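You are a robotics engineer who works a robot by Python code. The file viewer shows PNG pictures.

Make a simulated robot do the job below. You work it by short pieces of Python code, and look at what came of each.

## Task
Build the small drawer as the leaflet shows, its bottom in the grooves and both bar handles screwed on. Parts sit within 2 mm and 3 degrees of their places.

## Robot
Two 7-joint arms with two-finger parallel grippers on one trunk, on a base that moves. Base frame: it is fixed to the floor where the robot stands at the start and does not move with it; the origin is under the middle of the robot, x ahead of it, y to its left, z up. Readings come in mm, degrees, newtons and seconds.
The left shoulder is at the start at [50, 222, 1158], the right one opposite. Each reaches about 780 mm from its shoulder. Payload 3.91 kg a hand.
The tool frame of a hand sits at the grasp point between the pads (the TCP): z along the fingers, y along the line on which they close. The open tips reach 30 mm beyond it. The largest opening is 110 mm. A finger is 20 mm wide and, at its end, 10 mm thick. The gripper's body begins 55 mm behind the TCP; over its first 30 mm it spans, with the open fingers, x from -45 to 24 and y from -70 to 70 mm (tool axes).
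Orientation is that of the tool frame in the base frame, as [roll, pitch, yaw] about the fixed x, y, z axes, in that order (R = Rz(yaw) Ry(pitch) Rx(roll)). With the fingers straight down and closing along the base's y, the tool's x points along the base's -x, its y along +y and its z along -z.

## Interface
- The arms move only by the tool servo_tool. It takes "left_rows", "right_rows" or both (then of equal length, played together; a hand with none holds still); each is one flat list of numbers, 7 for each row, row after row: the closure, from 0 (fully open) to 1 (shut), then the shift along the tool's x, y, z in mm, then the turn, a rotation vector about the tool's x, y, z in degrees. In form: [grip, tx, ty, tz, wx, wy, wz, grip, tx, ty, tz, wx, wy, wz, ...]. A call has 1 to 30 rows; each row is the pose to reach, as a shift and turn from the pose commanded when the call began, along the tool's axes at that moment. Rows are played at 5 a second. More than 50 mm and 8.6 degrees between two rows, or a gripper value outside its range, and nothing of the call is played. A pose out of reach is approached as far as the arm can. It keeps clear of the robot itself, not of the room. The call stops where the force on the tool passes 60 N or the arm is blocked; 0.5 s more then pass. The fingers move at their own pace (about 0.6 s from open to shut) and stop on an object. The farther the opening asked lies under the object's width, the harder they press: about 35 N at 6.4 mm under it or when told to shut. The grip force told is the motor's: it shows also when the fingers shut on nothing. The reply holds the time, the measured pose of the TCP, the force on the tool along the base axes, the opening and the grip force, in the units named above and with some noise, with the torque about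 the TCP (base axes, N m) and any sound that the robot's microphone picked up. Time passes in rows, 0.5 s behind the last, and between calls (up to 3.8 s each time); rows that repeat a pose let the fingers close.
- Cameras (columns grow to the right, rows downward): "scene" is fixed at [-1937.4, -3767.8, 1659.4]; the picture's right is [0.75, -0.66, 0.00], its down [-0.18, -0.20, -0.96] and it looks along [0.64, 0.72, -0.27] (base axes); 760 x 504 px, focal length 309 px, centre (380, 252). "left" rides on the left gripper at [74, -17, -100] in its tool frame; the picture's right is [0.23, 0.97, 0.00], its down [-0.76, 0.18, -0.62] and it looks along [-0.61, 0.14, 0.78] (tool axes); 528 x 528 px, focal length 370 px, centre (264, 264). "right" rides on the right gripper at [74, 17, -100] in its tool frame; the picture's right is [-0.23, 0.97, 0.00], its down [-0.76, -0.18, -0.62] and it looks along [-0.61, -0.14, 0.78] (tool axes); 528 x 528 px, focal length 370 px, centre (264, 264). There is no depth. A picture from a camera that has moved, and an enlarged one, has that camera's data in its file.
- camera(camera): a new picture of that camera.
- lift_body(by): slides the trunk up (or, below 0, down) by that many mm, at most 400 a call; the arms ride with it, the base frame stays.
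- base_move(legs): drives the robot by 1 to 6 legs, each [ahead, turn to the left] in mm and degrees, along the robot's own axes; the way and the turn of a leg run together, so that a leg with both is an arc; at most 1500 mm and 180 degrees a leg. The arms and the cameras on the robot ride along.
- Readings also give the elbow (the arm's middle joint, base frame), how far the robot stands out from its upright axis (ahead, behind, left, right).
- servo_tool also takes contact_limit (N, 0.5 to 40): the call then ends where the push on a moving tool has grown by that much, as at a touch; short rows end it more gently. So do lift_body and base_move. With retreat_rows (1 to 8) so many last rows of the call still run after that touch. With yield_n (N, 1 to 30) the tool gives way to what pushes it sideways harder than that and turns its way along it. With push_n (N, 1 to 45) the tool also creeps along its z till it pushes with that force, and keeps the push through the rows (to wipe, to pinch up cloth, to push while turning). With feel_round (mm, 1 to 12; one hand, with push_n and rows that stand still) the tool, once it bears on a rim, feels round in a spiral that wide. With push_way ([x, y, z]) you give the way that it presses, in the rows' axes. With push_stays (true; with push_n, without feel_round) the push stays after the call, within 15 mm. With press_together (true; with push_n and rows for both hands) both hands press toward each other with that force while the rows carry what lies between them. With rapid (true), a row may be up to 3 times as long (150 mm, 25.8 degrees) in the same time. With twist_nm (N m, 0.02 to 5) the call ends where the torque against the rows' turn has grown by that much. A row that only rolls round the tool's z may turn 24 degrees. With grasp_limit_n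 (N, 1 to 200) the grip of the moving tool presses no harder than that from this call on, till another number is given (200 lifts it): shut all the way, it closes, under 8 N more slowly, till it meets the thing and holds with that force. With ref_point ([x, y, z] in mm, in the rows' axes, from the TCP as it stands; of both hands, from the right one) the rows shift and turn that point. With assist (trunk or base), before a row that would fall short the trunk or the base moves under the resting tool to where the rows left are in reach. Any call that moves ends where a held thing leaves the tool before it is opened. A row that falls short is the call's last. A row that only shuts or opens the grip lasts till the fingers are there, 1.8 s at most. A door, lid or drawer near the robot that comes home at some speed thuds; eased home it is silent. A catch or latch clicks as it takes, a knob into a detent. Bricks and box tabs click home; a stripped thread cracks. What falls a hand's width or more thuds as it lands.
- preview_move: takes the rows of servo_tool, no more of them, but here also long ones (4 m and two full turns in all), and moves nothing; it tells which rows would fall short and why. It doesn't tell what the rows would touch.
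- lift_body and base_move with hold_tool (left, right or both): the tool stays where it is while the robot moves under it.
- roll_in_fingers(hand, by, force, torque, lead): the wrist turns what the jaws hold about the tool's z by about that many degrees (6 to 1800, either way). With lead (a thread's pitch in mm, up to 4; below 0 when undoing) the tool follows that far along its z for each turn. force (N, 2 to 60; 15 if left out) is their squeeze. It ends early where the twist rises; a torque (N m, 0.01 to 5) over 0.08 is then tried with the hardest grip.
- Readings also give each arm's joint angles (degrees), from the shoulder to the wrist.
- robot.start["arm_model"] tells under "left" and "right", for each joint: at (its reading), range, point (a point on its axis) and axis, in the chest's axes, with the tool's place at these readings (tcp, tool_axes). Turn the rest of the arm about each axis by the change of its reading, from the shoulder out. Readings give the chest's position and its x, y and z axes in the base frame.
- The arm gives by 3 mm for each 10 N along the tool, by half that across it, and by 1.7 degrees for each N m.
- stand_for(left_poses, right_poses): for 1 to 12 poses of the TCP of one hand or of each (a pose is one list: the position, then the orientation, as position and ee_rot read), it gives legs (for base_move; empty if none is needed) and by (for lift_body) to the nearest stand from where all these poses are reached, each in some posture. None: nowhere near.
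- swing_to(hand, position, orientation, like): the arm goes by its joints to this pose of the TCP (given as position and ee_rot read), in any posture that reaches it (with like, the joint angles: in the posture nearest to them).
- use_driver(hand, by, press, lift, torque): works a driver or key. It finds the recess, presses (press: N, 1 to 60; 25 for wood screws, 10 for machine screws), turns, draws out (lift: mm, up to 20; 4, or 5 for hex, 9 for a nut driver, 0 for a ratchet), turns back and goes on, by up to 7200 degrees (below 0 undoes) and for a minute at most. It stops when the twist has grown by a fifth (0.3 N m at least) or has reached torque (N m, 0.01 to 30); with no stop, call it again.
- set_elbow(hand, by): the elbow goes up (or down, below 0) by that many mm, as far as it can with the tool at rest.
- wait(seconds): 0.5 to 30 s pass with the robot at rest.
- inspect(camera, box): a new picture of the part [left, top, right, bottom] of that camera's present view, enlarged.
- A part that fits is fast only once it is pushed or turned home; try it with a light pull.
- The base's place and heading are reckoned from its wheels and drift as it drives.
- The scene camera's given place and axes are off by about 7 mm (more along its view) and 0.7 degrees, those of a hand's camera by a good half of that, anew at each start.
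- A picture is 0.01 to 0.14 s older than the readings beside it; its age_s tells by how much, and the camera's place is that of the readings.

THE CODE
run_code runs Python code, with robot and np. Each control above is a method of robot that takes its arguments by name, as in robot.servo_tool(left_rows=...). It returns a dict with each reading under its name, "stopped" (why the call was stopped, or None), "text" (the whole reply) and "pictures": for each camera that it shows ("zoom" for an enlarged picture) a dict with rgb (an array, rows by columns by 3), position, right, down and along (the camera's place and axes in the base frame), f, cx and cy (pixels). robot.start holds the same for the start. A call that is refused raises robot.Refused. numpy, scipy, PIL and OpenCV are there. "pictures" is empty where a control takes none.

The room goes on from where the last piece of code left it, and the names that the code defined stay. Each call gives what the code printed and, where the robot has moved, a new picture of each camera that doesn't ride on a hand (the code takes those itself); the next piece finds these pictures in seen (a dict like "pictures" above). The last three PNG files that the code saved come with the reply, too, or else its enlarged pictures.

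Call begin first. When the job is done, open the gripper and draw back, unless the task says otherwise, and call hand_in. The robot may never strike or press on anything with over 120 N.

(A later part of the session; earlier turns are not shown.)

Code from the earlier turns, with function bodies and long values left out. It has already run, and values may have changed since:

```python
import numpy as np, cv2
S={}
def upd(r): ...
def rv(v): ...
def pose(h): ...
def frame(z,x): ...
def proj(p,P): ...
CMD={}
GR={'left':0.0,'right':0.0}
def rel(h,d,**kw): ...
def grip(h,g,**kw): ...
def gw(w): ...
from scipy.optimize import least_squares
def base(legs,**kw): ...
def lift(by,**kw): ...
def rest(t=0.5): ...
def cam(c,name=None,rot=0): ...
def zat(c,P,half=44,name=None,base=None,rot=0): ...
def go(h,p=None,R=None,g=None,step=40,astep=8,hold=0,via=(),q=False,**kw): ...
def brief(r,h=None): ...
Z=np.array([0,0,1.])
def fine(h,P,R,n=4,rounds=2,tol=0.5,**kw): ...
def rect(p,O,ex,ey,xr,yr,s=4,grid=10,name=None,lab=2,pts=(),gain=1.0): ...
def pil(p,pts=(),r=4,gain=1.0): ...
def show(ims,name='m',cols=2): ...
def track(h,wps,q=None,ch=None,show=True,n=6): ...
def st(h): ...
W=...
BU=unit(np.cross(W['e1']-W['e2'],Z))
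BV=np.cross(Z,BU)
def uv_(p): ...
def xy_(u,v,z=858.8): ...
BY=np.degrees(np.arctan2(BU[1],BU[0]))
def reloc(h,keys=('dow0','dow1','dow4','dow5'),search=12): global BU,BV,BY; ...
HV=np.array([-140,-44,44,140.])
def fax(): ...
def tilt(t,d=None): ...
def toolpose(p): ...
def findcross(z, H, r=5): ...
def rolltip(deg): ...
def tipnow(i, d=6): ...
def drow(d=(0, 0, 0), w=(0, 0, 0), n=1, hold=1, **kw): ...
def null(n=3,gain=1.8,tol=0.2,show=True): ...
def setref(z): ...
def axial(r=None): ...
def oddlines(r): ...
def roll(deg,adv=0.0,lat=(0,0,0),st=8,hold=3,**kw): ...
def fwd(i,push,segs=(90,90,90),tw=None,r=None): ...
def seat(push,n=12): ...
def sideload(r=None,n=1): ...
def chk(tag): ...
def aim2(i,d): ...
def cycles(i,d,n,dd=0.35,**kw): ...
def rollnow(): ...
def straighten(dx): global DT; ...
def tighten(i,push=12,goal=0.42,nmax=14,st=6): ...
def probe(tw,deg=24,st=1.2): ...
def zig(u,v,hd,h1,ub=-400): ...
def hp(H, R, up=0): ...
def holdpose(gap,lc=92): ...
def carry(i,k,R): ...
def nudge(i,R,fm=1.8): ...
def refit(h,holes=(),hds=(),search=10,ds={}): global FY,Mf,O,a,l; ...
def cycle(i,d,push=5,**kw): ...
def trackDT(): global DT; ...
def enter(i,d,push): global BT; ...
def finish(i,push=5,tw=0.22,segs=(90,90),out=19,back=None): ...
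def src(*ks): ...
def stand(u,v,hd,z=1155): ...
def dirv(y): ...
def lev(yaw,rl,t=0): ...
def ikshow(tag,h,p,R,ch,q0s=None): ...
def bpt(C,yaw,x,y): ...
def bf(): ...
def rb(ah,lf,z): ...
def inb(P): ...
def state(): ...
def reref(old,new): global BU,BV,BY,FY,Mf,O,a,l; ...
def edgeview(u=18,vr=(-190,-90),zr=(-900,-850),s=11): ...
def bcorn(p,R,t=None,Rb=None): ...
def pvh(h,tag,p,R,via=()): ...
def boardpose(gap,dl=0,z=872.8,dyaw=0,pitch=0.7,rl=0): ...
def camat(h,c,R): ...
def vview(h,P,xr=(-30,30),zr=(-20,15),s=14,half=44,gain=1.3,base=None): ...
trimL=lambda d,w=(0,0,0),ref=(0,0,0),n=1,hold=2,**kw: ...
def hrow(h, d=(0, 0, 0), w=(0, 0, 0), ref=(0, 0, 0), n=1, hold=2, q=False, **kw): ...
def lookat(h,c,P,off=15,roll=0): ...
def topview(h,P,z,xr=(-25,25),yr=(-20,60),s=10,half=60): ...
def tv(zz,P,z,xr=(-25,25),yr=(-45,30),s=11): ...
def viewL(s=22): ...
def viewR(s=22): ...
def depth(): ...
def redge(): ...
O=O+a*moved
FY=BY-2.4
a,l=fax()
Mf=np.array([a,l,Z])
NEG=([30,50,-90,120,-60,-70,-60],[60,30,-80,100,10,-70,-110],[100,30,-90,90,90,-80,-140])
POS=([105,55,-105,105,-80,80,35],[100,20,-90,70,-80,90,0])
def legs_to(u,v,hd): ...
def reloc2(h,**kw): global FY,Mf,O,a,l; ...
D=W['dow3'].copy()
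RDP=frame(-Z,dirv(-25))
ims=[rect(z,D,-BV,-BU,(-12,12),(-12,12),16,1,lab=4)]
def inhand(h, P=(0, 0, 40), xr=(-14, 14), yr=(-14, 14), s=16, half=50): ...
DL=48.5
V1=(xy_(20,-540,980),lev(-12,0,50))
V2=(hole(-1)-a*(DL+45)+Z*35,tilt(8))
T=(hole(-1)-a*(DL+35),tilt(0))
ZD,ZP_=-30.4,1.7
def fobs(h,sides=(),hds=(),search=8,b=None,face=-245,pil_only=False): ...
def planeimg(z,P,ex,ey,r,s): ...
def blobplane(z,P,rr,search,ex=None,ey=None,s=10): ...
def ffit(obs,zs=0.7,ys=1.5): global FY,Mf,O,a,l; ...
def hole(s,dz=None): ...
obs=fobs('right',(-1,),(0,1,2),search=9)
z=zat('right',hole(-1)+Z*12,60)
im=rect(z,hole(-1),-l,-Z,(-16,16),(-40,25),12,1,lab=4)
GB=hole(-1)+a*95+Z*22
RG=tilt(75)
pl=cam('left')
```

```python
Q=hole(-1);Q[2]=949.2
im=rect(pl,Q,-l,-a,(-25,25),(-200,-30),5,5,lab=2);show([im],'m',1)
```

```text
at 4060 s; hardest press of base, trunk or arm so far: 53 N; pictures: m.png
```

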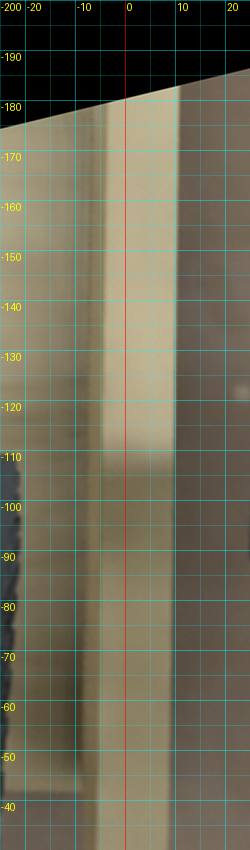

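```python
def setframe(H,s,fy):
    global O,FY,a,l,Mf
    FY=fy;a,l=fax();Mf=np.array([a,l,Z]);O=H+a*245-l*182.5*s-Z*ZD
setframe(hole(-1)-l*0.7,-1,FY-0.94)
GB=hole(-1)+a*95+Z*22;RG=tilt(75)
go('left',GB,RG,contact_limit=4,step=12);fine('left',GB,RG,n=2,rounds=1)
FL0=np.array(rest(1.0)['left_force']);print(FL0)
grip('left',1.0,grasp_limit_n=18);grip('left',1.0,grasp_limit_n=200);brief(rest(1.0))
go('right',hole(-1)-a*(DL+12),tilt(0),contact_limit=3,step=8)
def dview(h,s,sc=20):
    rest();H=hole(s);z=zat(h,H-Z*2,40);p,R=toolpose(z)
    Hm=blobplane(z,H,4.2,6);tip=p+R[:,2]*DL
    print('hole seen',(Mf@(Hm-H)).round(2) if Hm is not None else None,'tip-hole',(Mf@(tip-(H if Hm is None else Hm))).round(2))
    return z,Hm,rect(z,H,-l,-Z,(-12,12),(-9,15),sc,1,lab=2,gain=1.3),rect(z,tip,R[:,1],-R[:,0],(-12,12),(-12,12),sc,1,lab=2,gain=1.3)
z,Hm,im1,im2=dview('right',-1);show([im1,im2],'m')
```

```text
L [500.9, -430.5, 916.1] [180.0, -14.9, -8.5] F [0.0, -0.9, -0.9] T [0.02, -0.01, -0.01] w 39.8 g 0.1
fine left last err [ 0.81  0.8  -1.13] 0.21 deg
[-0.5  0.2 -0.4]
L [500.7, -431.4, 917.1] [180.0, -14.9, -8.4] F [0.2, -0.9, -0.4] T [0.0, 0.01, 0.07] w 15.0 g 16.9
L [500.7, -431.4, 917.1] [180.0, -14.9, -8.4] F [0.2, -0.1, -0.1] T [-0.04, 0.04, 0.0] w 14.9 g 35.2
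L [500.7, -431.4, 917.1] [180.0, -14.9, -8.4] F [0.6, -0.1, 0.0] T [0.01, 0.03, 0.0] w 14.9 g 35.3
R [324.0, -396.1, 895.1] [-123.3, -89.8, -64.4] F [0.5, 0.6, 0.2] T [0.03, -0.02, -0.02] w 6.4 g 30.4
R [347.7, -410.3, 894.4] [-104.9, -89.9, -83.5] F [0.3, -0.2, 0.5] T [0.02, -0.01, -0.02] w 6.4 g 30.7
hole seen [0.   0.35 0.75] tip-hole [-10.69  -1.04  -0.6 ]
at 4073 s; hardest press of base, trunk or arm so far: 53 N; pictures: scene, m.png
```

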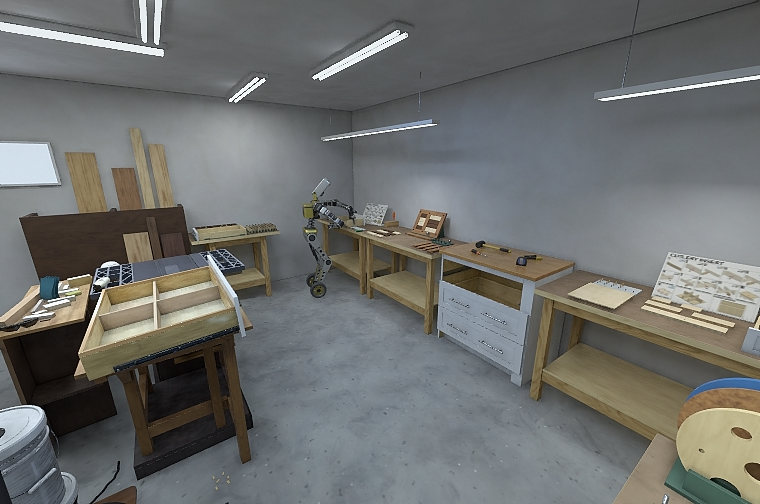

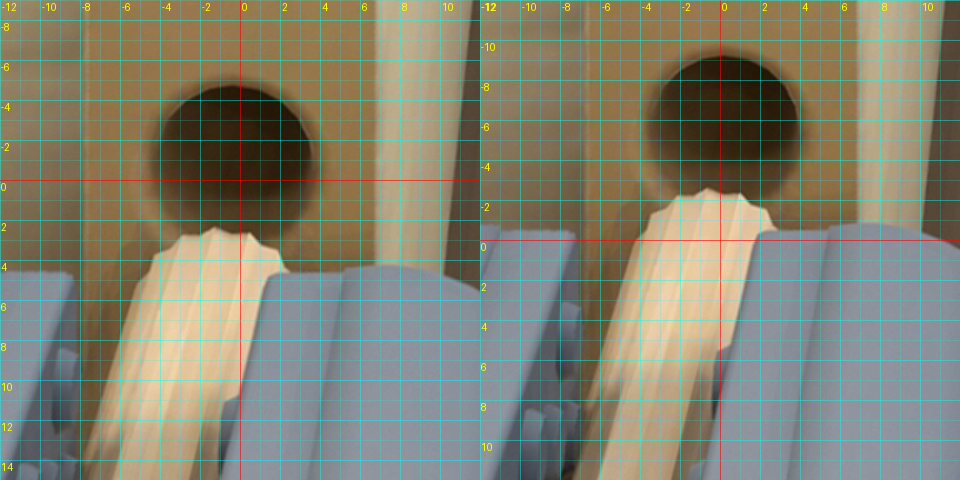

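```python
hrow('right',a*6+l*0.7+Z*1.2,n=3)
z,Hm,im1,_=dview('right',-1)
def feed(h,s,step,n,fmax,klat=0.15,L=None):
    L=DL if L is None else L;o='left' if h=='right' else 'right';lat=np.zeros(3)
    for k in range(n):
        r=hrow(h,a*step+lat,n=2,hold=2,q=True);F=Mf@np.array(r.get(h+'_mean force',r[h+'_force']));p,R=pose(h)
        print('  %d tip a %.1f'%(k,a@(p+R[:,2]*L-hole(s))),'F',F.round(1),'T',(Mf@r[h+'_torque']).round(2),'| other F',(Mf@r[o+'_force']).round(1),'at',(Mf@(pose(o)[0]-hole(s))).round(1),'w',r[h+'_gripper_width'])
        lat=(l*F[1]+Z*F[2])*klat*(np.hypot(F[1],F[2])>1.5)
        if -F[0]>fmax or r['stopped']: break
    return r
r=feed('right',-1,2.5,5,7)
z,Hm,im2,_=dview('right',-1);show([im1,im2],'m')
```

```text
R [352.9, -409.4, 895.9] [-122.7, -89.9, -65.8] F [0.1, 0.1, -0.1] T [-0.02, -0.01, 0.0] w 6.4 g 31.2
hole seen [-0.   -0.15  0.75] tip-hole [-4.77 -0.53  0.26]
  0 tip a -1.9 F [-0.5  0.1  0.2] T [0. 0. 0.] | other F [-0.  -0.6 -0.3] at [95.3 -0.5 22. ] w 6.4
  1 tip a -0.3 F [-0.   0.1  0.3] T [0.04 0.02 0.  ] | other F [ 0.5 -0.1 -0.7] at [95.3 -0.5 22. ] w 6.4
  2 tip a 1.5 F [0.4 0.2 0.2] T [-0.    0.02  0.  ] | other F [ 0.3  0.  -0.1] at [95.3 -0.5 22. ] w 6.4
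  3 tip a 2.7 F [-3.4 -0.5  0.1] T [ 0.01 -0.02  0.02] | other F [ 0.1 -0.9  0.7] at [95.3 -0.5 22. ] w 6.4
  4 tip a 4.7 F [-6.7 -1.5 -0.8] T [ 0.03  0.   -0.03] | other F [ 3.2 -0.7 -0.6] at [96.  -0.5 22. ] w 6.4
hole seen None tip-hole [4.8  0.74 1.22]
at 4079 s; hardest press of base, trunk or arm so far: 53 N; pictures: scene, m.png
```

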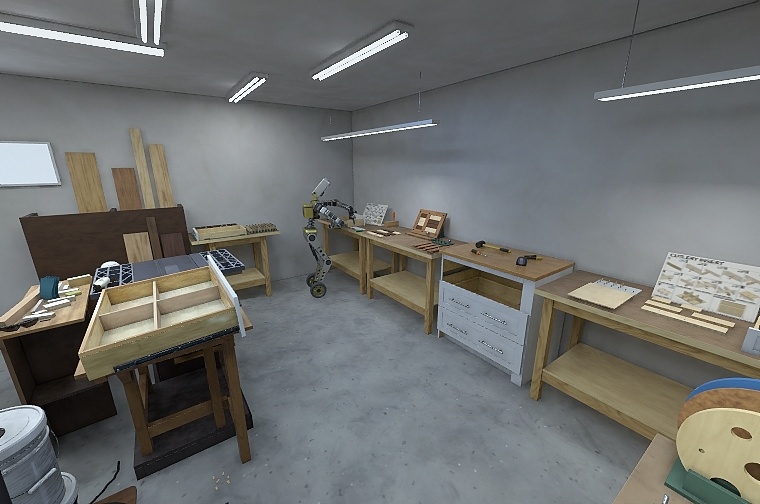

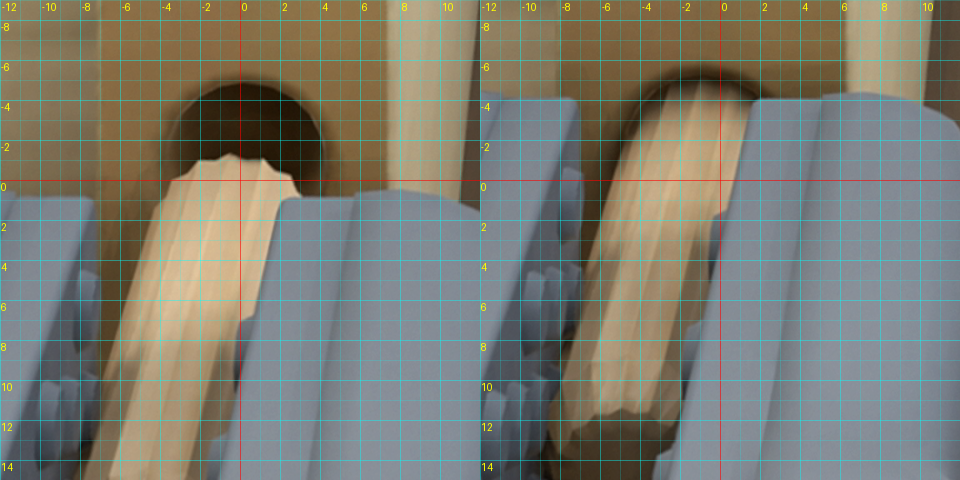

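```python
r=feed('right',-1,2.5,5,13)
hrow('right',-a*2.5,n=1);brief(rest())
grip('right',gw(24));hrow('right',-a*28,n=3)
z,Hm,im1,_=dview('right',-1)
z=zat('right',hole(-1)-a*10,50);show([im1,rect(z,hole(-1),a,-Z,(-30,5),(-12,12),14,1,lab=5) if False else pil(z)],'m')
```

```text
0 tip a 6.2 F [-8.7 -1.7 -1. ] T [-0.02 -0.03  0.04] | other F [ 4.8 -0.5  0.1] at [96.9 -0.7 23. ] w 6.4
  1 tip a 7.6 F [-10.3  -1.4  -0.9] T [-0.    0.01  0.  ] | other F [ 7.6 -0.5  0. ] at [98.3  0.4 22. ] w 6.4
  2 tip a 9.8 F [-12.3  -0.6   0.1] T [ 0.02 -0.06 -0.02] | other F [ 8.1 -2.1 -0.6] at [97.8  1.2 22.5] w 6.4
  3 tip a 11.7 F [-15.1  -1.8   1.5] T [-0.03 -0.03  0.01] | other F [11.1 -0.4  0. ] at [98.7  0.6 23.2] w 6.4
R [370.2, -411.3, 894.5] [-128.5, -89.7, -59.9] F [-7.3, 0.3, 2.1] T [-0.02, 0.0, 0.04] w 6.4 g 30.7
L [504.2, -430.8, 918.3] [179.9, -14.9, -8.0] F [9.9, -2.3, -0.1] T [0.02, 0.15, 0.05] w 14.9 g 35.2
R [370.2, -411.4, 894.5] [-128.0, -89.8, -60.4] F [-8.3, 0.4, 2.0] T [0.02, -0.01, 0.02] w 6.4 g 30.8
R [373.1, -412.4, 895.9] [-134.0, -89.8, -54.2] F [-0.2, -0.5, -0.5] T [-0.02, 0.01, 0.0] w 24.4 g 0.0
R [345.6, -409.5, 896.1] [-129.0, -89.8, -59.4] F [0.7, 0.6, -0.1] T [-0.03, 0.0, 0.01] w 24.4 g 0.1
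hole seen None tip-hole [-12.9   -0.62  -1.11]
at 4086 s; hardest press of base, trunk or arm so far: 53 N; pictures: scene, m.png
```

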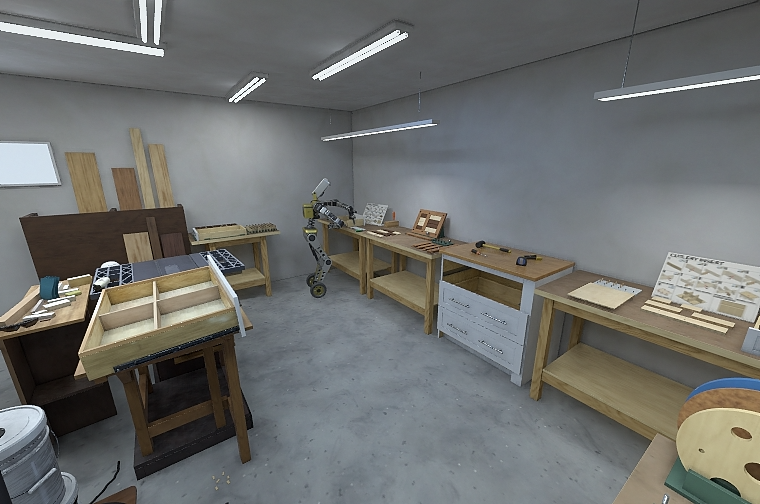

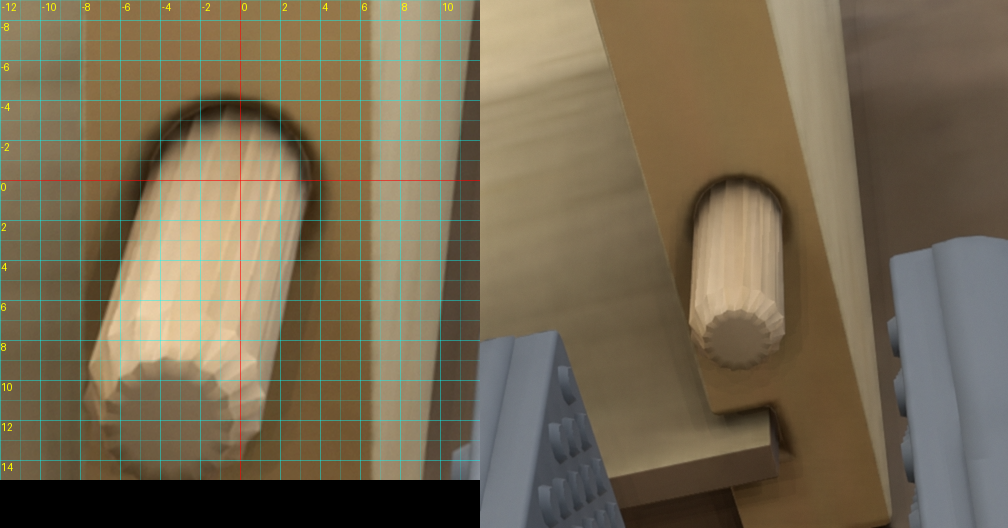

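```python
def hrow2(dl,dr,n=2,hold=2,**kw):
    A={}
    for h,d in (('left',dl),('right',dr)):
        dt=pose(h)[1].T@np.array(d,float);rows=[]
        for k in list(range(1,n+1))+[n]*hold: rows+=[GR[h]]+[float(x) for x in dt*k/n]+[0,0,0]
        A[h+'_rows']=rows;CMD.pop(h,None)
    r=upd(robot.servo_tool(**A,**kw))
    if oddlines(r): print('>>',oddlines(r))
    return r
def mF(r,h): return Mf@np.array(r.get(h+'_mean force',r[h+'_force']))
def vice(h,s,n,fmax,step=3.6,back=1.3,klat=0.15,L=31.5,H=None,ref=None):
    o='left' if h=='right' else 'right';lat=np.zeros(3);H=hole(s) if H is None else H
    ref=a@(pose(o)[0]-H) if ref is None else ref;bk=back
    for k in range(n):
        d={h:a*step+lat,o:-a*bk};r=hrow2(d['left'],d['right']);F=mF(r,h);p,R=pose(h);mv=a@(pose(o)[0]-H)-ref
        print('  %2d proud %.1f'%(k,mv-a@(p+R[:,2]*L-H)),'F',F.round(1),'| other F',mF(r,o).round(1),'moved %.1f'%mv,(Mf@(p-H))[1:].round(1))
        lat=(l*F[1]+Z*F[2])*klat*(np.hypot(F[1],F[2])>2.5);bk=float(np.clip(back+0.5*mv,0,3))
        if -F[0]>fmax or r['stopped']: break
    return ref
grip('right',1.0)
hrow('right',l*0.8+Z*0.5+a*5,n=3)
ref=vice('right',-1,8,34,ref=95.3)
```

```text
R [345.9, -409.7, 895.7] [-138.2, -89.8, -50.1] F [-0.1, 0.7, -1.5] T [0.03, 0.0, 0.03] w 0.3 g 24.8
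R [350.2, -410.3, 895.6] [-133.1, -89.8, -55.2] F [0.5, 0.7, 0.2] T [0.02, -0.01, 0.01] w 0.3 g 24.5
   0 proud 22.0 F [-0.9 -0.   0.2] | other F [4.1 1.8 0.4] moved 0.1 [0.6 3. ]
   1 proud 21.9 F [-10.6  -0.9  -0.3] | other F [ 9.1  1.7 -0. ] moved 0.1 [0.6 3.1]
   2 proud 21.9 F [-15.7  -2.3   0.8] | other F [13.4  0.6  0. ] moved 0.6 [-0.2  0.2]
   3 proud 19.1 F [-19.4  -3.6   3.7] | other F [17.   0.9  0.3] moved 0.6 [0.  1.2]
   4 proud 18.2 F [-23.9  -2.6   2.6] | other F [20.8 -0.1 -0.3] moved 0.7 [-0.   1.4]
   5 proud 17.2 F [-27.8  -1.5   1.5] | other F [26.  -1.8 -0.2] moved 0.8 [-0.7  2.1]
   6 proud 15.6 F [-31.4  -2.7   2.4] | other F [29.4 -1.6  0.1] moved 0.9 [0.3 1.1]
   7 proud 12.1 F [-36.1  -2.5   5.2] | other F [33.  -1.7 -0.2] moved 0.3 [1.3 1.4]
at 4096 s; hardest press of base, trunk or arm so far: 53 N; pictures: scene
```

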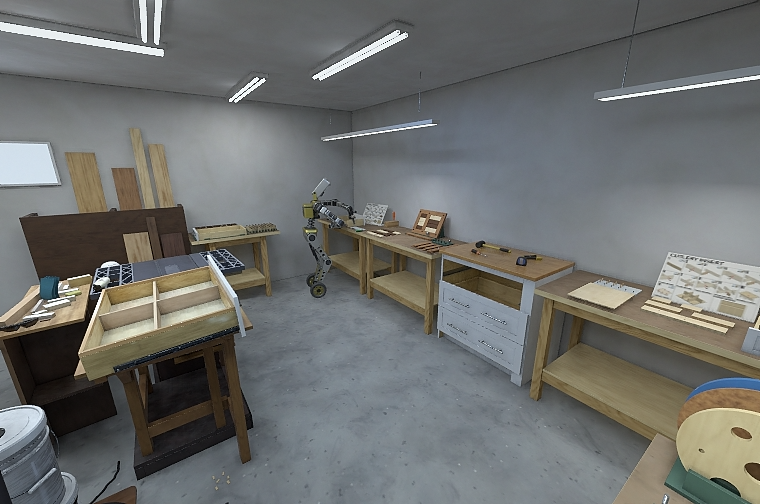

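```python
ref=vice('right',-1,4,44,step=3.2,back=1.1,ref=95.3)
def relax(h,n=6):
    o='left' if h=='right' else 'right';r=rest(0.5)
    for k in range(n):
        Fh,Fo=mF(r,h),mF(r,o)
        if abs(Fh[0])<2 and abs(Fo[0])<3: break
        f=lambda F:Mf.T@np.clip(F*[0.3,0.15,0.15],-6,6)
        d={h:f(Fh),o:f(Fo)};r=hrow2(d['left'],d['right'])
    print('relaxed',mF(r,h).round(1),mF(r,o).round(1))
relax('right');hrow('right',-a*18,n=2);grip('right',gw(30))
def proudview(h,s):
    rest();H=hole(s);z=zat(h,H-a*6,40);c=Mf@(z['position']-H);print('cam',c.round(1))
    return rect(z,H,-l,-Z,(-12,12),(-9,15),22,1,lab=2,gain=1.3)
show([proudview('right',-1)],'m')
```

```text
0 proud 8.6 F [-36.5  -2.4   5.1] | other F [33.5 -0.7 -0.2] moved 0.0 [2.4 2.7]
   1 proud 1.3 F [-37.5  -1.    3.8] | other F [33.8 -0.8 -0.1] moved -4.1 [1.8 1.3]
   2 proud -0.4 F [-37.9  -0.9   4. ] | other F [34.2 -0.3  0.1] moved -4.1 [0.7 1.6]
   3 proud -4.3 F [-37.6  -2.    1.6] | other F [34.2  0.   0. ] moved -3.7 [-0.2  1.1]
relaxed [-0.7 -0.   0.3] [2.3 1.5 1.5]
R [360.0, -409.9, 900.7] [104.3, -89.9, 67.1] F [1.0, -0.7, -0.4] T [-0.01, -0.01, 0.03] w 0.3 g 25.4
R [360.1, -409.7, 900.9] [104.2, -89.9, 67.5] F [-0.4, 0.7, 0.1] T [-0.02, -0.01, 0.02] w 30.0 g 0.1
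cam [-153.4  -19.2   79.4]
at 4107 s; hardest press of base, trunk or arm so far: 53 N; pictures: scene, m.png
```

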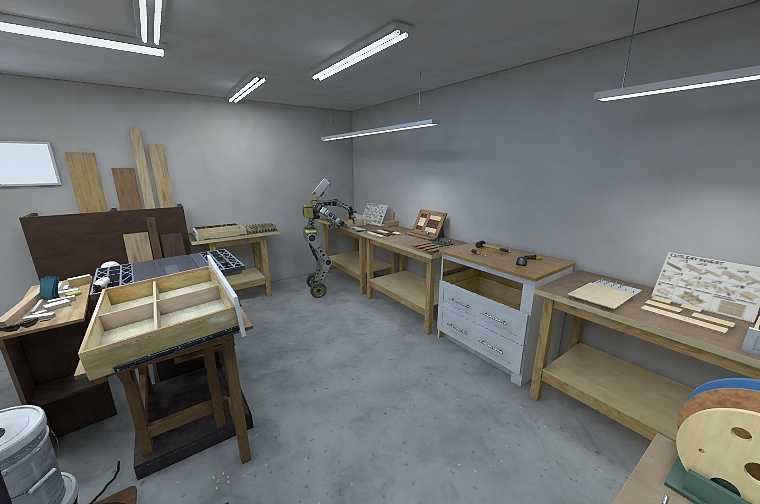

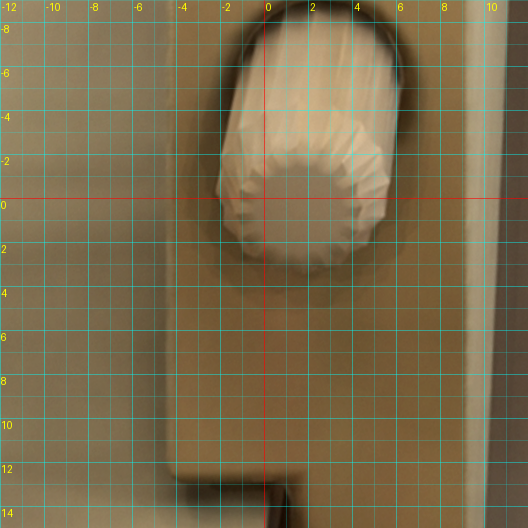

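```python
grip('left',gw(40));rel('left',[0,0,95])
hrow('right',-a*35,n=2)
obs=fobs('right',(-1,),(0,1,2),search=9,pil_only=True)
z=zat('right',hole(-1)+a*10,60);ims=[rect(z,hole(-1)+a*10,-l,-Z,(-16,16),(-40,25),10,1,lab=4)]
pl=cam('left');Q=hole(-1);Q[2]=949.2;ims.append(rect(pl,Q,-l,-a,(-25,25),(-200,-30),4,5,lab=2))
D=W['dow2'].copy()
V2=(pose('right')[0]+Z*45,tilt(10));V1=(xy_(20,-540,990),lev(-12,0,50))
go('right',D+Z*80,RDP,via=[V2,V1],g=gw(30));fine('right',D+Z*40,RDP,n=3)
ims.append(inhand('right',(0,0,40))[1]);show(ims,'m',3)
```

```text
L [498.4, -430.2, 917.6] [-179.9, -15.1, -8.1] F [0.3, 0.2, 0.8] T [0.0, 0.01, 0.02] w 39.7 g 0.0
L [498.5, -431.4, 1013.9] [180.0, -15.1, -8.1] F [-0.2, 0.0, -0.4] T [0.0, -0.01, 0.01] w 39.7 g 0.1
R [324.3, -406.7, 900.0] [-81.0, -90.0, -107.5] F [-0.7, 0.2, -0.7] T [-0.02, 0.01, -0.02] w 30.0 g 0.1
R [445.8, -636.8, 970.7] [-179.8, 0.1, -30.5] F [0.5, -0.6, -0.1] T [0.02, 0.03, 0.03] w 30.0 g 0.0
fine right last err [-0.87 -0.45 -0.5 ] 0.04 deg
at 4122 s; hardest press of base, trunk or arm so far: 53 N; pictures: scene, m.png
```

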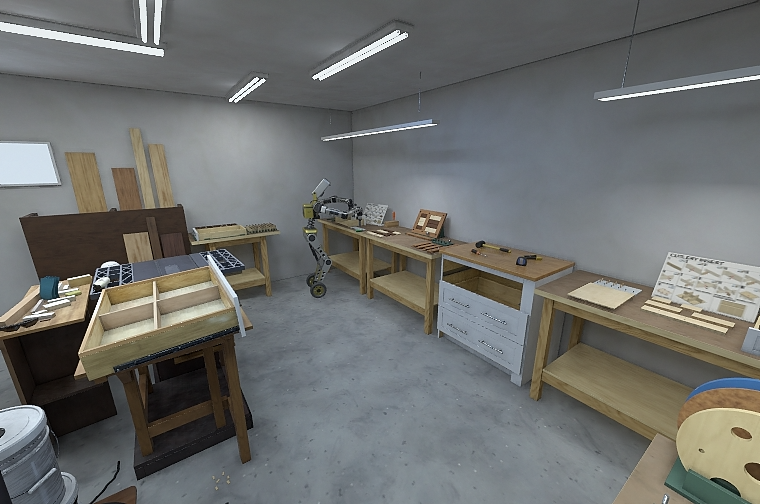

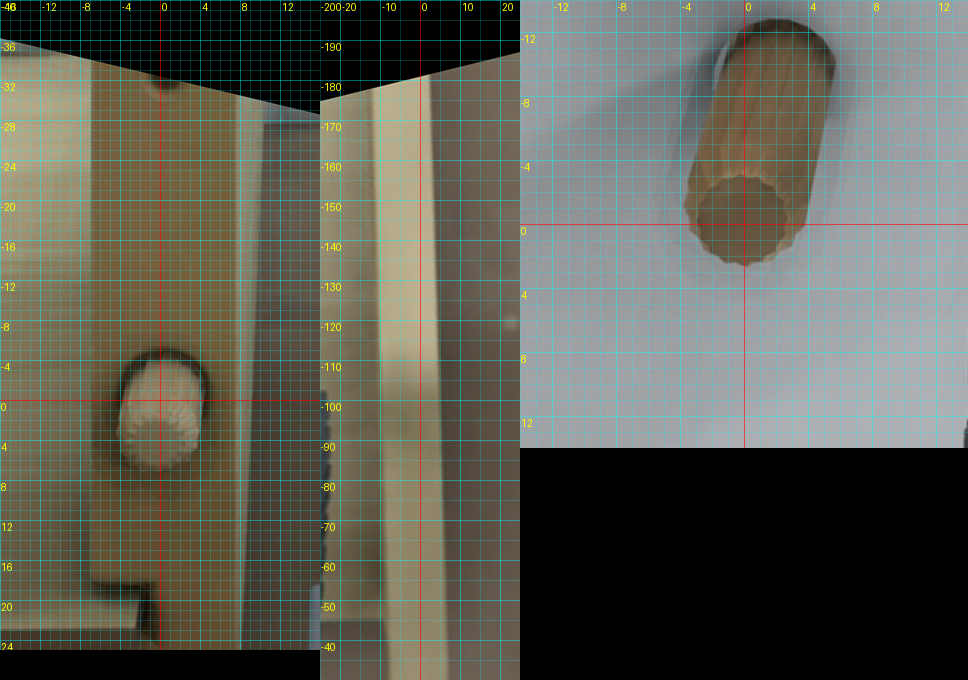

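```python
setframe(hole(-1)+a*11.5-l*0.4,-1,FY+1.65);print(uv_(O),FY-BY)
go('right',D+Z*18.5,RDP,step=10,contact_limit=6)
grip('right',1.0,grasp_limit_n=18);r=grip('right',1.0,grasp_limit_n=200)
go('right',D+Z*90,RDP,step=15)
h0=bf()[3]
TRr=(rb(400,-20,1000),lev(h0+25,0,8));TLl=(rb(520,90,1130),lev(h0+0,0,70))
track('left',[TLl]);go('left',*TLl)
track('right',[V1,TRr]);go('right',*TRr,via=[V1])
lift(40);state()
print(zig(-345,55,-28,-90,ub=-400))
ch=stand(-345,55,-28)
ikshow('ins','right',hole(1)-a*60,tilt(0),ch,NEG)
ikshow('side','left',hole(1)+a*95+Z*22,tilt(75),ch,POS)
for t in (70,60): ikshow('front','left',hole(1)+a*282+Z*72,tilt(t),ch,POS)
```

```text
[ 305.31 -236.38] -1.0426716467607893
R [444.7, -638.5, 908.5] [-179.9, 0.0, -30.6] F [-1.1, 0.9, -0.1] T [0.01, -0.02, 0.01] w 30.0 g 0.1
R [444.9, -638.3, 908.4] [-179.9, 0.0, -30.6] F [-0.7, 0.2, -0.1] T [-0.02, 0.03, -0.01] w 6.3 g 29.8
R [444.9, -638.3, 908.4] [-179.9, 0.0, -30.6] F [-0.7, 0.1, 0.0] T [0.04, 0.0, 0.04] w 6.6 g 30.1
R [446.2, -638.7, 980.8] [-179.9, 0.0, -30.6] F [0.1, 0.2, 0.3] T [0.0, 0.0, 0.01] w 6.6 g 29.5
    [ 505. -389. 1130.] m25 [110.  26. -90.  87. -90.  90.  61.] [ 394.  -86. 1254.]
L [507.0, -388.4, 1129.1] [179.6, -19.4, -22.0] F [-0.5, 0.9, -0.2] T [0.03, -0.01, -0.01] w 39.7 g 0.1
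    [ 369. -541.  990.] m15 [  66.   37.  -70.  126.   38.  -96. -106.] [ 110. -745. 1067.]
    [ 353. -448. 1000.] m7 [ 53.  38. -90. 136. -26. -73. -98.] [  79. -736. 1014.]
R [353.2, -447.3, 999.5] [-179.8, -82.1, 3.7] F [0.2, -0.2, 0.4] T [0.01, 0.0, -0.01] w 6.6 g 30.0
L [507.9, -389.6, 1167.3] [179.6, -19.4, -21.9] F [-0.6, -0.4, -1.0] T [-0.02, -0.02, -0.04] w 39.7 g 0.1
R [353.3, -448.6, 1041.0] [-179.9, -82.1, 4.0] F [-0.1, -0.7, 0.0] T [-0.01, -0.02, -0.03] w 6.6 g 29.6
chest [-13.9, -284.5, 1198.6] [-443.0, 39.0]
base uv [-384. -323.] hd -15.5 chest 1199 out [583.0, 293.0, 392.0, 445.0]
  left tcp uv [ 143.8 -376.1] 1167.3 rel [ 523.   90. 1167.] elbow rel [ 306.  332. 1297.] q [110, 25, -91, 86, -89, 89, 59]
  right tcp uv [  -4.3 -450. ] 1041.0 rel [ 400.  -21. 1041.] elbow rel [ 253. -386. 1055.] q [54, 38, -90, 136, -26, -73, -98]
turn points [-400. -319.] [-400.   84.]
[[-16.1, 0.0], [0.0, -74.5], [-403.2, 0.0], [0.0, 62.0], [62.3, 0.0]]
ins right 
     m32 [ 37.  19. -99. 112. -57. -72. -88.] elbow uv [-290. -313.] 923
     m32 [ 34.  19. -96. 112. -59. -69. -90.] elbow uv [-303. -308.] 914
     m29 [  54.   14. -116.  112.  -48.  -86.  -77.] elbow uv [-225. -320.] 974
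side left 
     m38 [  94.   32. -105.   97. -104.   77.   95.] elbow uv [101. 230.] 1167
     m35 [  99.   31. -112.   97. -100.   72.   96.] elbow uv [100. 224.] 1190
front left 
     m41 [  93.   20. -100.   46.  -98.   74.   56.] elbow uv [ 95. 167.] 1166
     m39 [  96.   19. -108.   47.  -92.   71.   56.] elbow uv [ 94. 165.] 1178
front left 
     m45 [  93.   24. -102.   59. -110.   69.   68.] elbow uv [ 99. 190.] 1168
     m37 [  97.   24. -110.   59. -104.   66.   69.] elbow uv [ 98. 187.] 1182
at 4133 s; hardest press of base, trunk or arm so far: 53 N; pictures: scene
```

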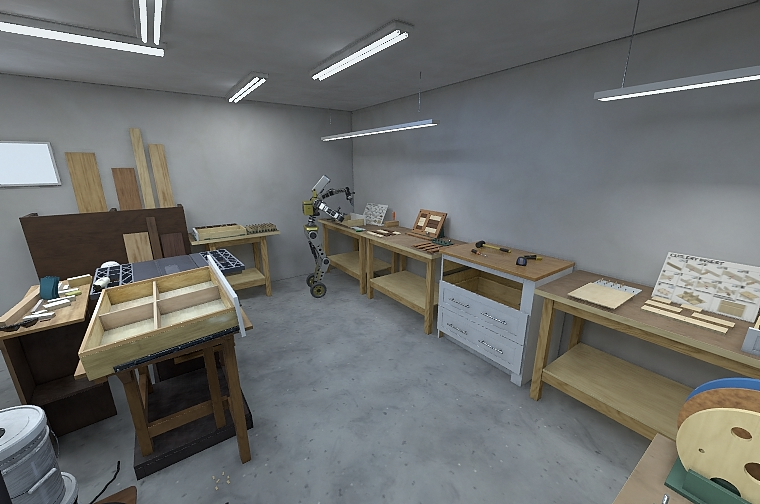

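```python
legs=zig(-375,50,-28,-88,ub=-384);print(legs)
base(legs);state()
pl=cam('left',name='l0');pr=cam('right',name='r0')
```

```text
turn points [-384. -323.] [-398.   62.]
[[0.0, -72.5], [-385.7, 0.0], [0.0, 60.0], [25.9, 0.0]]
L [517.7, -140.3, 1168.9] [179.9, -19.6, -35.3] F [1.0, -0.5, 0.3] T [-0.01, 0.02, 0.01] w 39.7 g 0.0
R [354.8, -164.5, 1040.8] [-179.9, -82.0, -9.1] F [0.0, 1.0, 0.1] T [0.01, 0.01, 0.0] w 6.6 g 30.1
base [32.8, 76.1, -33.8] [31.6, 77.6, 1200.1] [582.0, 293.0, 391.0, 445.0]
base uv [-375.   41.] hd -28.2 chest 1200 out [582.0, 293.0, 391.0, 445.0]
  left tcp uv [ 129.1 -127. ] 1168.9 rel [ 523.   90. 1169.] elbow rel [ 304.  331. 1298.] q [110, 25, -90, 86, -89, 89, 59]
  right tcp uv [ -30.6 -167.1] 1040.8 rel [ 401.  -21. 1041.] elbow rel [ 248. -387. 1054.] q [54, 38, -90, 136, -26, -73, -98]
at 4142 s; hardest press of base, trunk or arm so far: 53 N; pictures: scene, l0.png, r0.png
```

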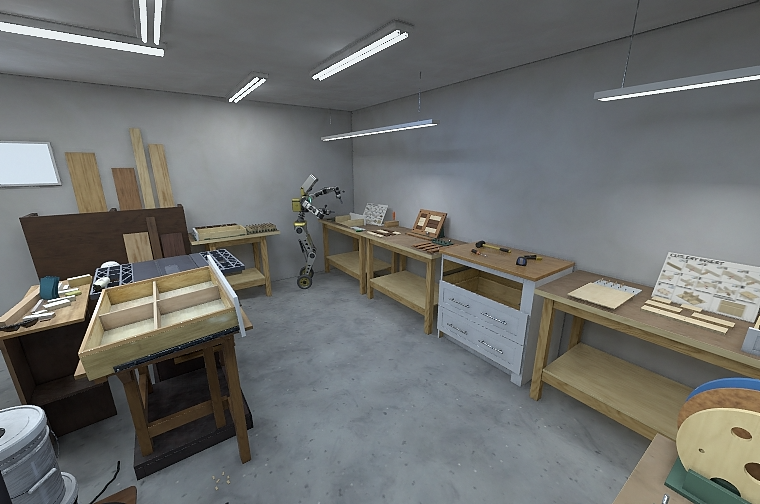

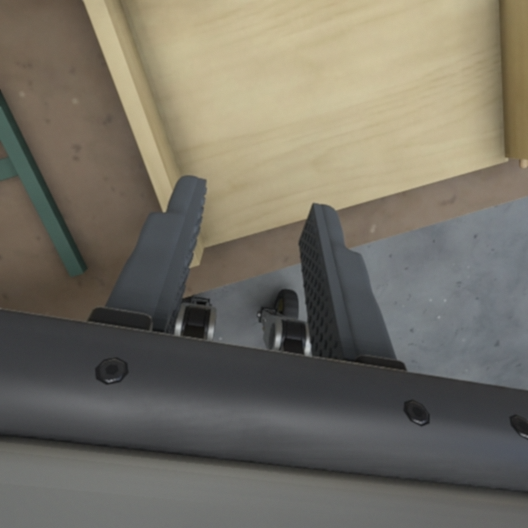

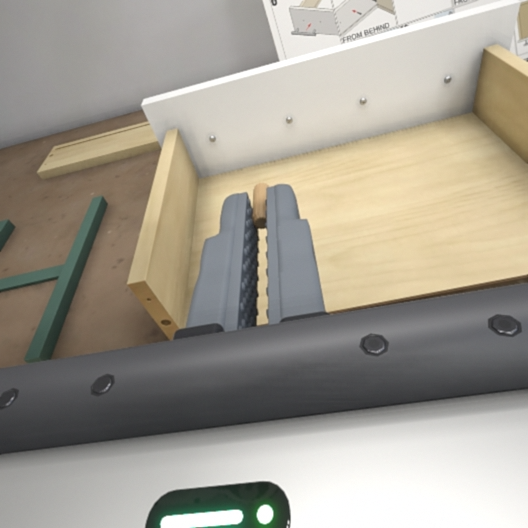

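```python
def pobs(p,L_): return [(np.array(t,float),p,np.array(uv,float)+0.5,0.8) for t,uv in L_]
ffit(pobs(pr,[((-2.5,140,0),(212,138)),((-2.5,44,0),(289,120)),((-2.5,-44,0),(362,101)),((-2.5,-140,0),(447,80)),((-245,182.5,ZP_),(149,299)),((-245,182.5,ZD),(166,322))]))
lift(-40)
T=(hole(1)-a*(DL+28),tilt(0));V=(T[0]+Z*70,tilt(5))
track('right',[V,T]);pvh('right','x',*T,via=[V])
go('right',*V);obs=fobs('right',(1,),(),search=6)
go('right',*T,contact_limit=4);state()
obs+=fobs('right',(1,),(1,2,3),search=6);ffit(obs,ys=0.4)
pr=cam('right',name='r0')
```

```text
frame n=6 [ 681.62 -276.17  924.16   -7.39] sd [0.68 0.35 0.44 0.16] uv [ 305.5 -246.2] yaw -1.77 res 1.8
L [516.2, -141.5, 1128.4] [179.9, -19.6, -35.3] F [-0.2, -0.5, -0.4] T [0.01, -0.03, -0.01] w 39.7 g 0.1
R [354.4, -163.6, 1000.8] [-180.0, -82.1, -9.0] F [0.6, -0.6, -0.1] T [0.0, 0.01, -0.02] w 6.6 g 29.9
chest [32.0, 77.1, 1158.9] [-401.0, 81.0]
    [386. -54. 964.] m12 [ 47.  14. -96. 121. -38. -80. -98.] [  97. -299.  958.]
    [386. -54. 894.] m29 [  42.   15. -103.  108.  -54.  -75.  -84.] [  77. -288.  937.]
x : every row is in reach
R [386.6, -50.7, 964.0] [178.0, -84.8, -5.4] F [0.7, 0.2, 0.1] T [-0.03, -0.01, 0.04] w 6.6 g 29.9
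R [384.9, -52.6, 894.5] [-147.8, -89.7, -39.5] F [0.2, 0.1, 0.7] T [-0.01, 0.03, 0.0] w 6.6 g 30.2
base uv [-375.   41.] hd -28.2 chest 1159 out [582.0, 293.0, 391.0, 335.0]
  left tcp uv [ 128.3 -128.2] 1128.9 rel [ 523.   88. 1129.] elbow rel [ 310.  333. 1254.] q [110, 25, -90, 86, -89, 89, 59]
  right tcp uv [-11.7 -52.8] 894.5 rel [364.  89. 894.] elbow rel [ 238. -279.  938.] q [42, 15, -102, 108, -54, -75, -84]
frame n=4 [ 685.93 -278.7   924.71   -8.13] sd [0.34 0.26 0.11 0.07] uv [ 310.1 -248.3] yaw -2.50 res 71.1
at 4148 s; hardest press of base, trunk or arm so far: 53 N; pictures: scene, r0.png
```

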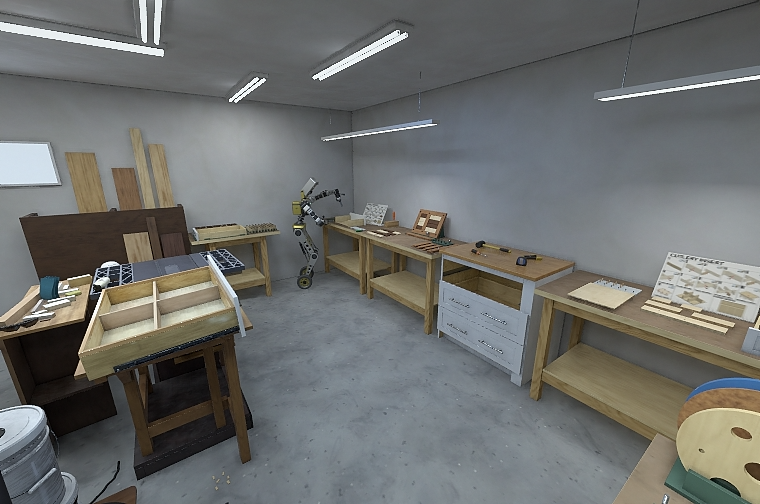

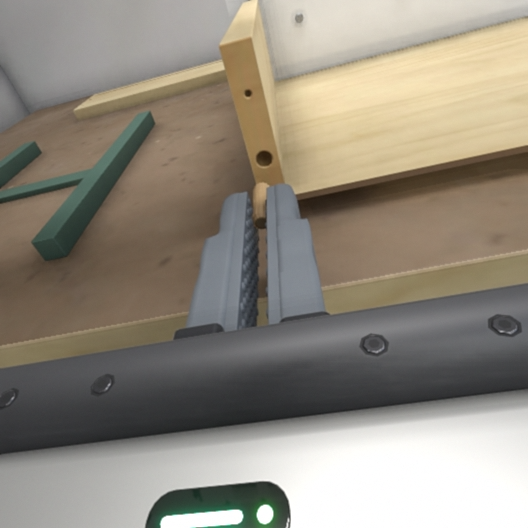

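```python
O=np.array([681.62,-276.17,924.6]);FY=-7.39;a,l=fax();Mf=np.array([a,l,Z])
ffit(fobs('right',(1,),(),search=6),ys=0.1)
def hookpose(lv,t=70,gap=0):
    R=tilt(t);E=O+a*18+l*lv;E[2]=984.0
    return E+R[:,0]*10-R[:,2]*6+a*gap,R
TH=hookpose(182.5,70,14);track('left',[(TH[0]+Z*50,TH[1]),TH]);pvh('left','x',*TH,via=[(TH[0]+Z*50,TH[1])])
go('left',TH[0]+Z*45,TH[1],g=1.0);state()
pl=cam('left');Q=O+l*182.5;Q[2]=984
show([pil(pl),rect(pl,Q,-l,-a,(-40,40),(-40,40),6,5,lab=2)],'m')
```

```text
frame n=2 [ 682.2  -278.48  926.22   -7.39] sd [0.71 0.39 0.2  0.1 ] uv [ 306.4 -248.4] yaw -1.76 res 0.6
    [ 745. -103. 1043.] m7 [ 97.   4. -96.   9. -94.  79.  32.] [ 444.   70. 1191.]
    [ 745. -103.  993.] m17 [ 92.   9. -97.  19. -95.  74.  38.] [ 459.   91. 1169.]
x : every row is in reach
L [743.9, -101.9, 1036.3] [-179.9, -19.9, -7.6] F [0.6, -0.1, 0.8] T [0.03, 0.01, 0.01] w 0.1 g 27.3
base uv [-375.   41.] hd -28.2 chest 1159 out [736.0, 293.0, 300.0, 335.0]
  left tcp uv [350.4 -66.6] 1036.3 rel [ 690.  248. 1036.] elbow rel [ 343.  227. 1188.] q [96, 5, -95, 10, -95, 78, 33]
  right tcp uv [-11.8 -52.6] 894.5 rel [364.  89. 894.] elbow rel [ 238. -279.  938.] q [42, 15, -102, 108, -54, -75, -84]
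at 4151 s; hardest press of base, trunk or arm so far: 53 N; pictures: scene, m.png
```

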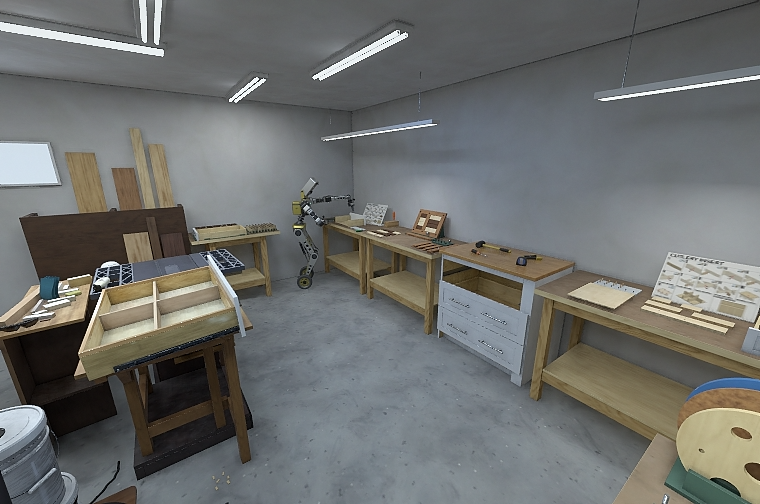

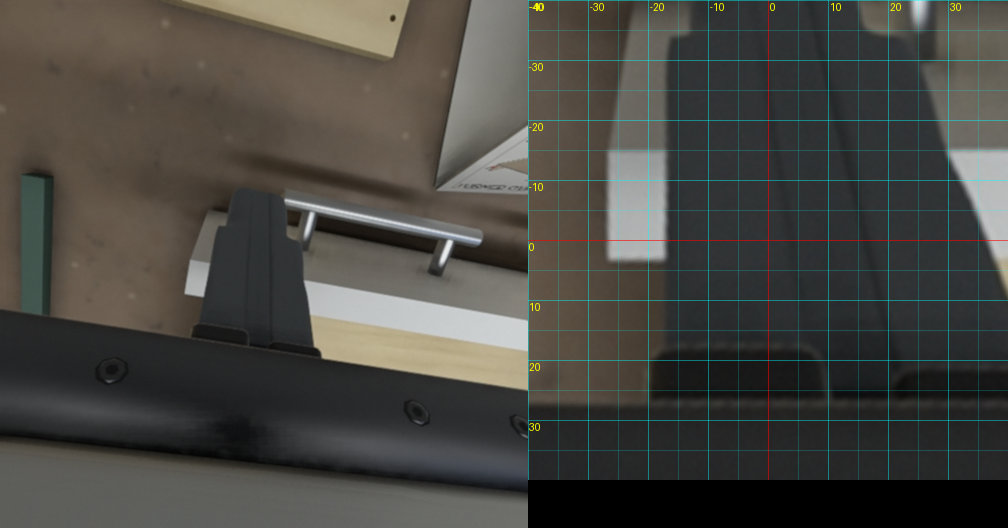

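```python
setframe(hole(1),1,FY+0.7)
TH=hookpose(182.5,68,7)
go('left',*TH,contact_limit=5,step=10)
r=rel('left',-a*14,contact_limit=2.5,step=2)
print(Mf@(pose('left')[0]-hookpose(182.5,68,0)[0]),S['left_joint angles'])
ffit(fobs('right',(1,),(),search=6),ys=0.05)
go('right',hole(1)-a*(DL+11),tilt(0),contact_limit=3,step=8)
z,Hm,im1,im2=dview('right',1);show([im1,im2],'m')
```

```text
L [737.0, -97.4, 993.8] [-179.9, -21.9, -6.6] F [0.0, -0.4, -0.5] T [-0.02, -0.04, 0.01] w 0.1 g 27.5
L [728.1, -95.7, 993.0] [-180.0, -21.9, -6.6] F [0.5, -0.4, 0.3] T [0.03, -0.02, -0.01] w 0.1 g 27.3
   >> stopped in row 6 (left hand): the force on the tool changed by as much as was asked; the commanded pose now lies on the row's line, as far along as the tool got
[-2.98  1.4  -0.31] [94.4, 18.5, -99.5, 40.4, -98.1, 73.8, 51.4]
frame n=2 [ 683.42 -276.03  926.44   -6.69] sd [0.63 0.2  0.19 0.05] uv [ 307.3 -245.9] yaw -1.06 res 0.6
R [400.9, -57.5, 896.4] [-158.3, -89.6, -28.5] F [0.6, 0.7, 0.4] T [-0.04, -0.01, 0.0] w 6.6 g 30.4
hole seen [ 0.    2.35 -1.25] tip-hole [-13.23  -0.71   1.35]
at 4157 s; hardest press of base, trunk or arm so far: 53 N; pictures: scene, m.png
```

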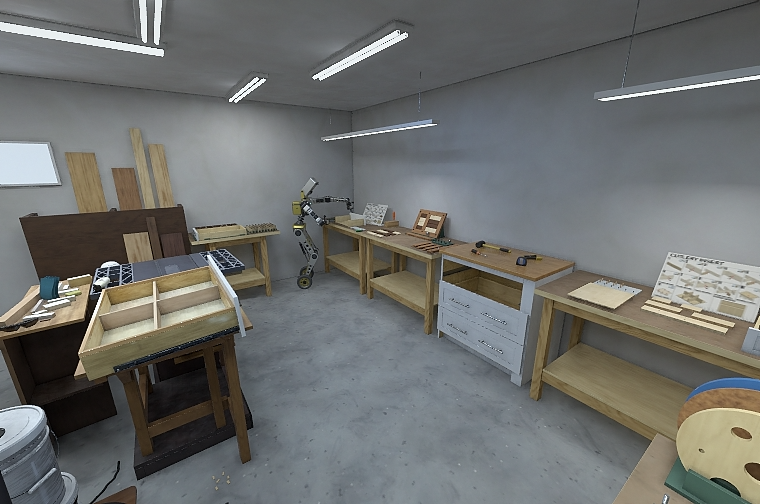

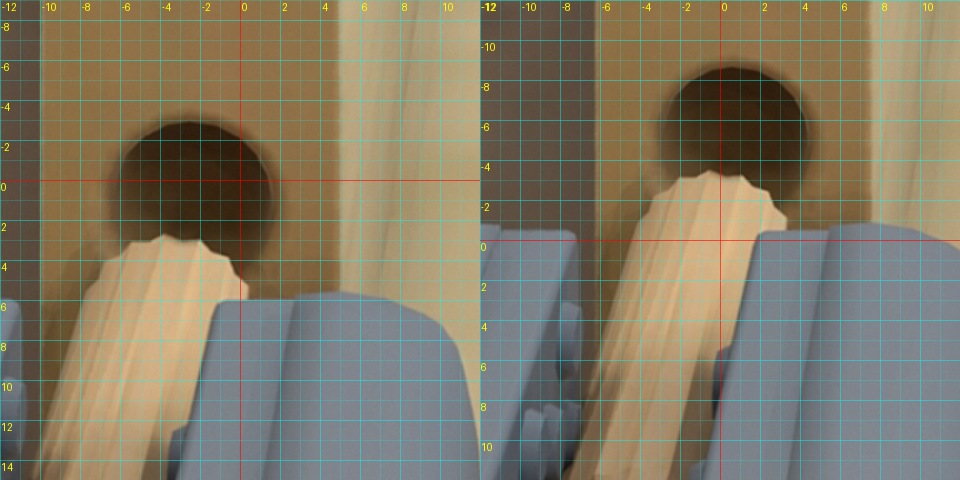

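```python
setframe(Hm,1,FY)
hrow('right',a*8+l*0.5-Z*1.4,n=3)
z,Hm,im1,_=dview('right',1)
p,R=toolpose(z);e=Mf@(p+R@[0.25,-0.2,DL]-Hm);print(e)
if np.hypot(e[1],e[2])>0.6: hrow('right',-e[1]*l-e[2]*Z,n=1)
r=feed('right',1,2.5,6,7)
z,Hm,im2,_=dview('right',1);show([im1,im2],'m')
```

```text
R [408.7, -59.4, 895.1] [-159.3, -89.8, -27.3] F [-1.1, -0.2, -0.2] T [-0.01, 0.01, -0.03] w 6.6 g 30.4
hole seen [ 0.   -1.05  0.05] tip-hole [-3.35 -0.24 -1.21]
[-3.35 -0.04 -0.96]
R [409.8, -58.0, 894.8] [-161.3, -89.8, -25.5] F [0.7, 0.4, 0.2] T [-0.02, 0.01, -0.01] w 6.6 g 29.1
  0 tip a -1.7 F [ 0.3 -0.1  0.1] T [0.02 0.04 0.04] | other F [0.6 0.1 0.1] at [268.3  -0.7  98.2] w 6.6
  1 tip a -0.8 F [-0.7  0.9 -0.6] T [-0.    0.01  0.01] | other F [-1.  -0.4 -0.9] at [268.4  -0.6  98.1] w 6.5
  2 tip a 1.1 F [-2.8  1.2 -1.5] T [0.02 0.03 0.05] | other F [ 0.2 -0.3 -0.5] at [268.3  -0.7  98.2] w 6.5
  3 tip a 4.2 F [-4.7  1.8 -1.4] T [ 0.03  0.02 -0.01] | other F [1.  0.2 0.3] at [268.5  -0.5  98.4] w 6.4
  4 tip a 6.1 F [-6.6  0.7 -0.2] T [-0.03  0.15 -0.01] | other F [ 1.9 -0.8  0.3] at [268.9  -0.6  98.5] w 6.4
  5 tip a 8.8 F [-7.1  1.  -0.5] T [-0.01 -0.    0.  ] | other F [ 3.5  0.8 -0.7] at [268.8  -0.6  98.3] w 6.4
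hole seen [-0.   -5.35  5.95] tip-hole [ 8.32  3.16 -8.15]
at 4165 s; hardest press of base, trunk or arm so far: 53 N; pictures: scene, m.png
```

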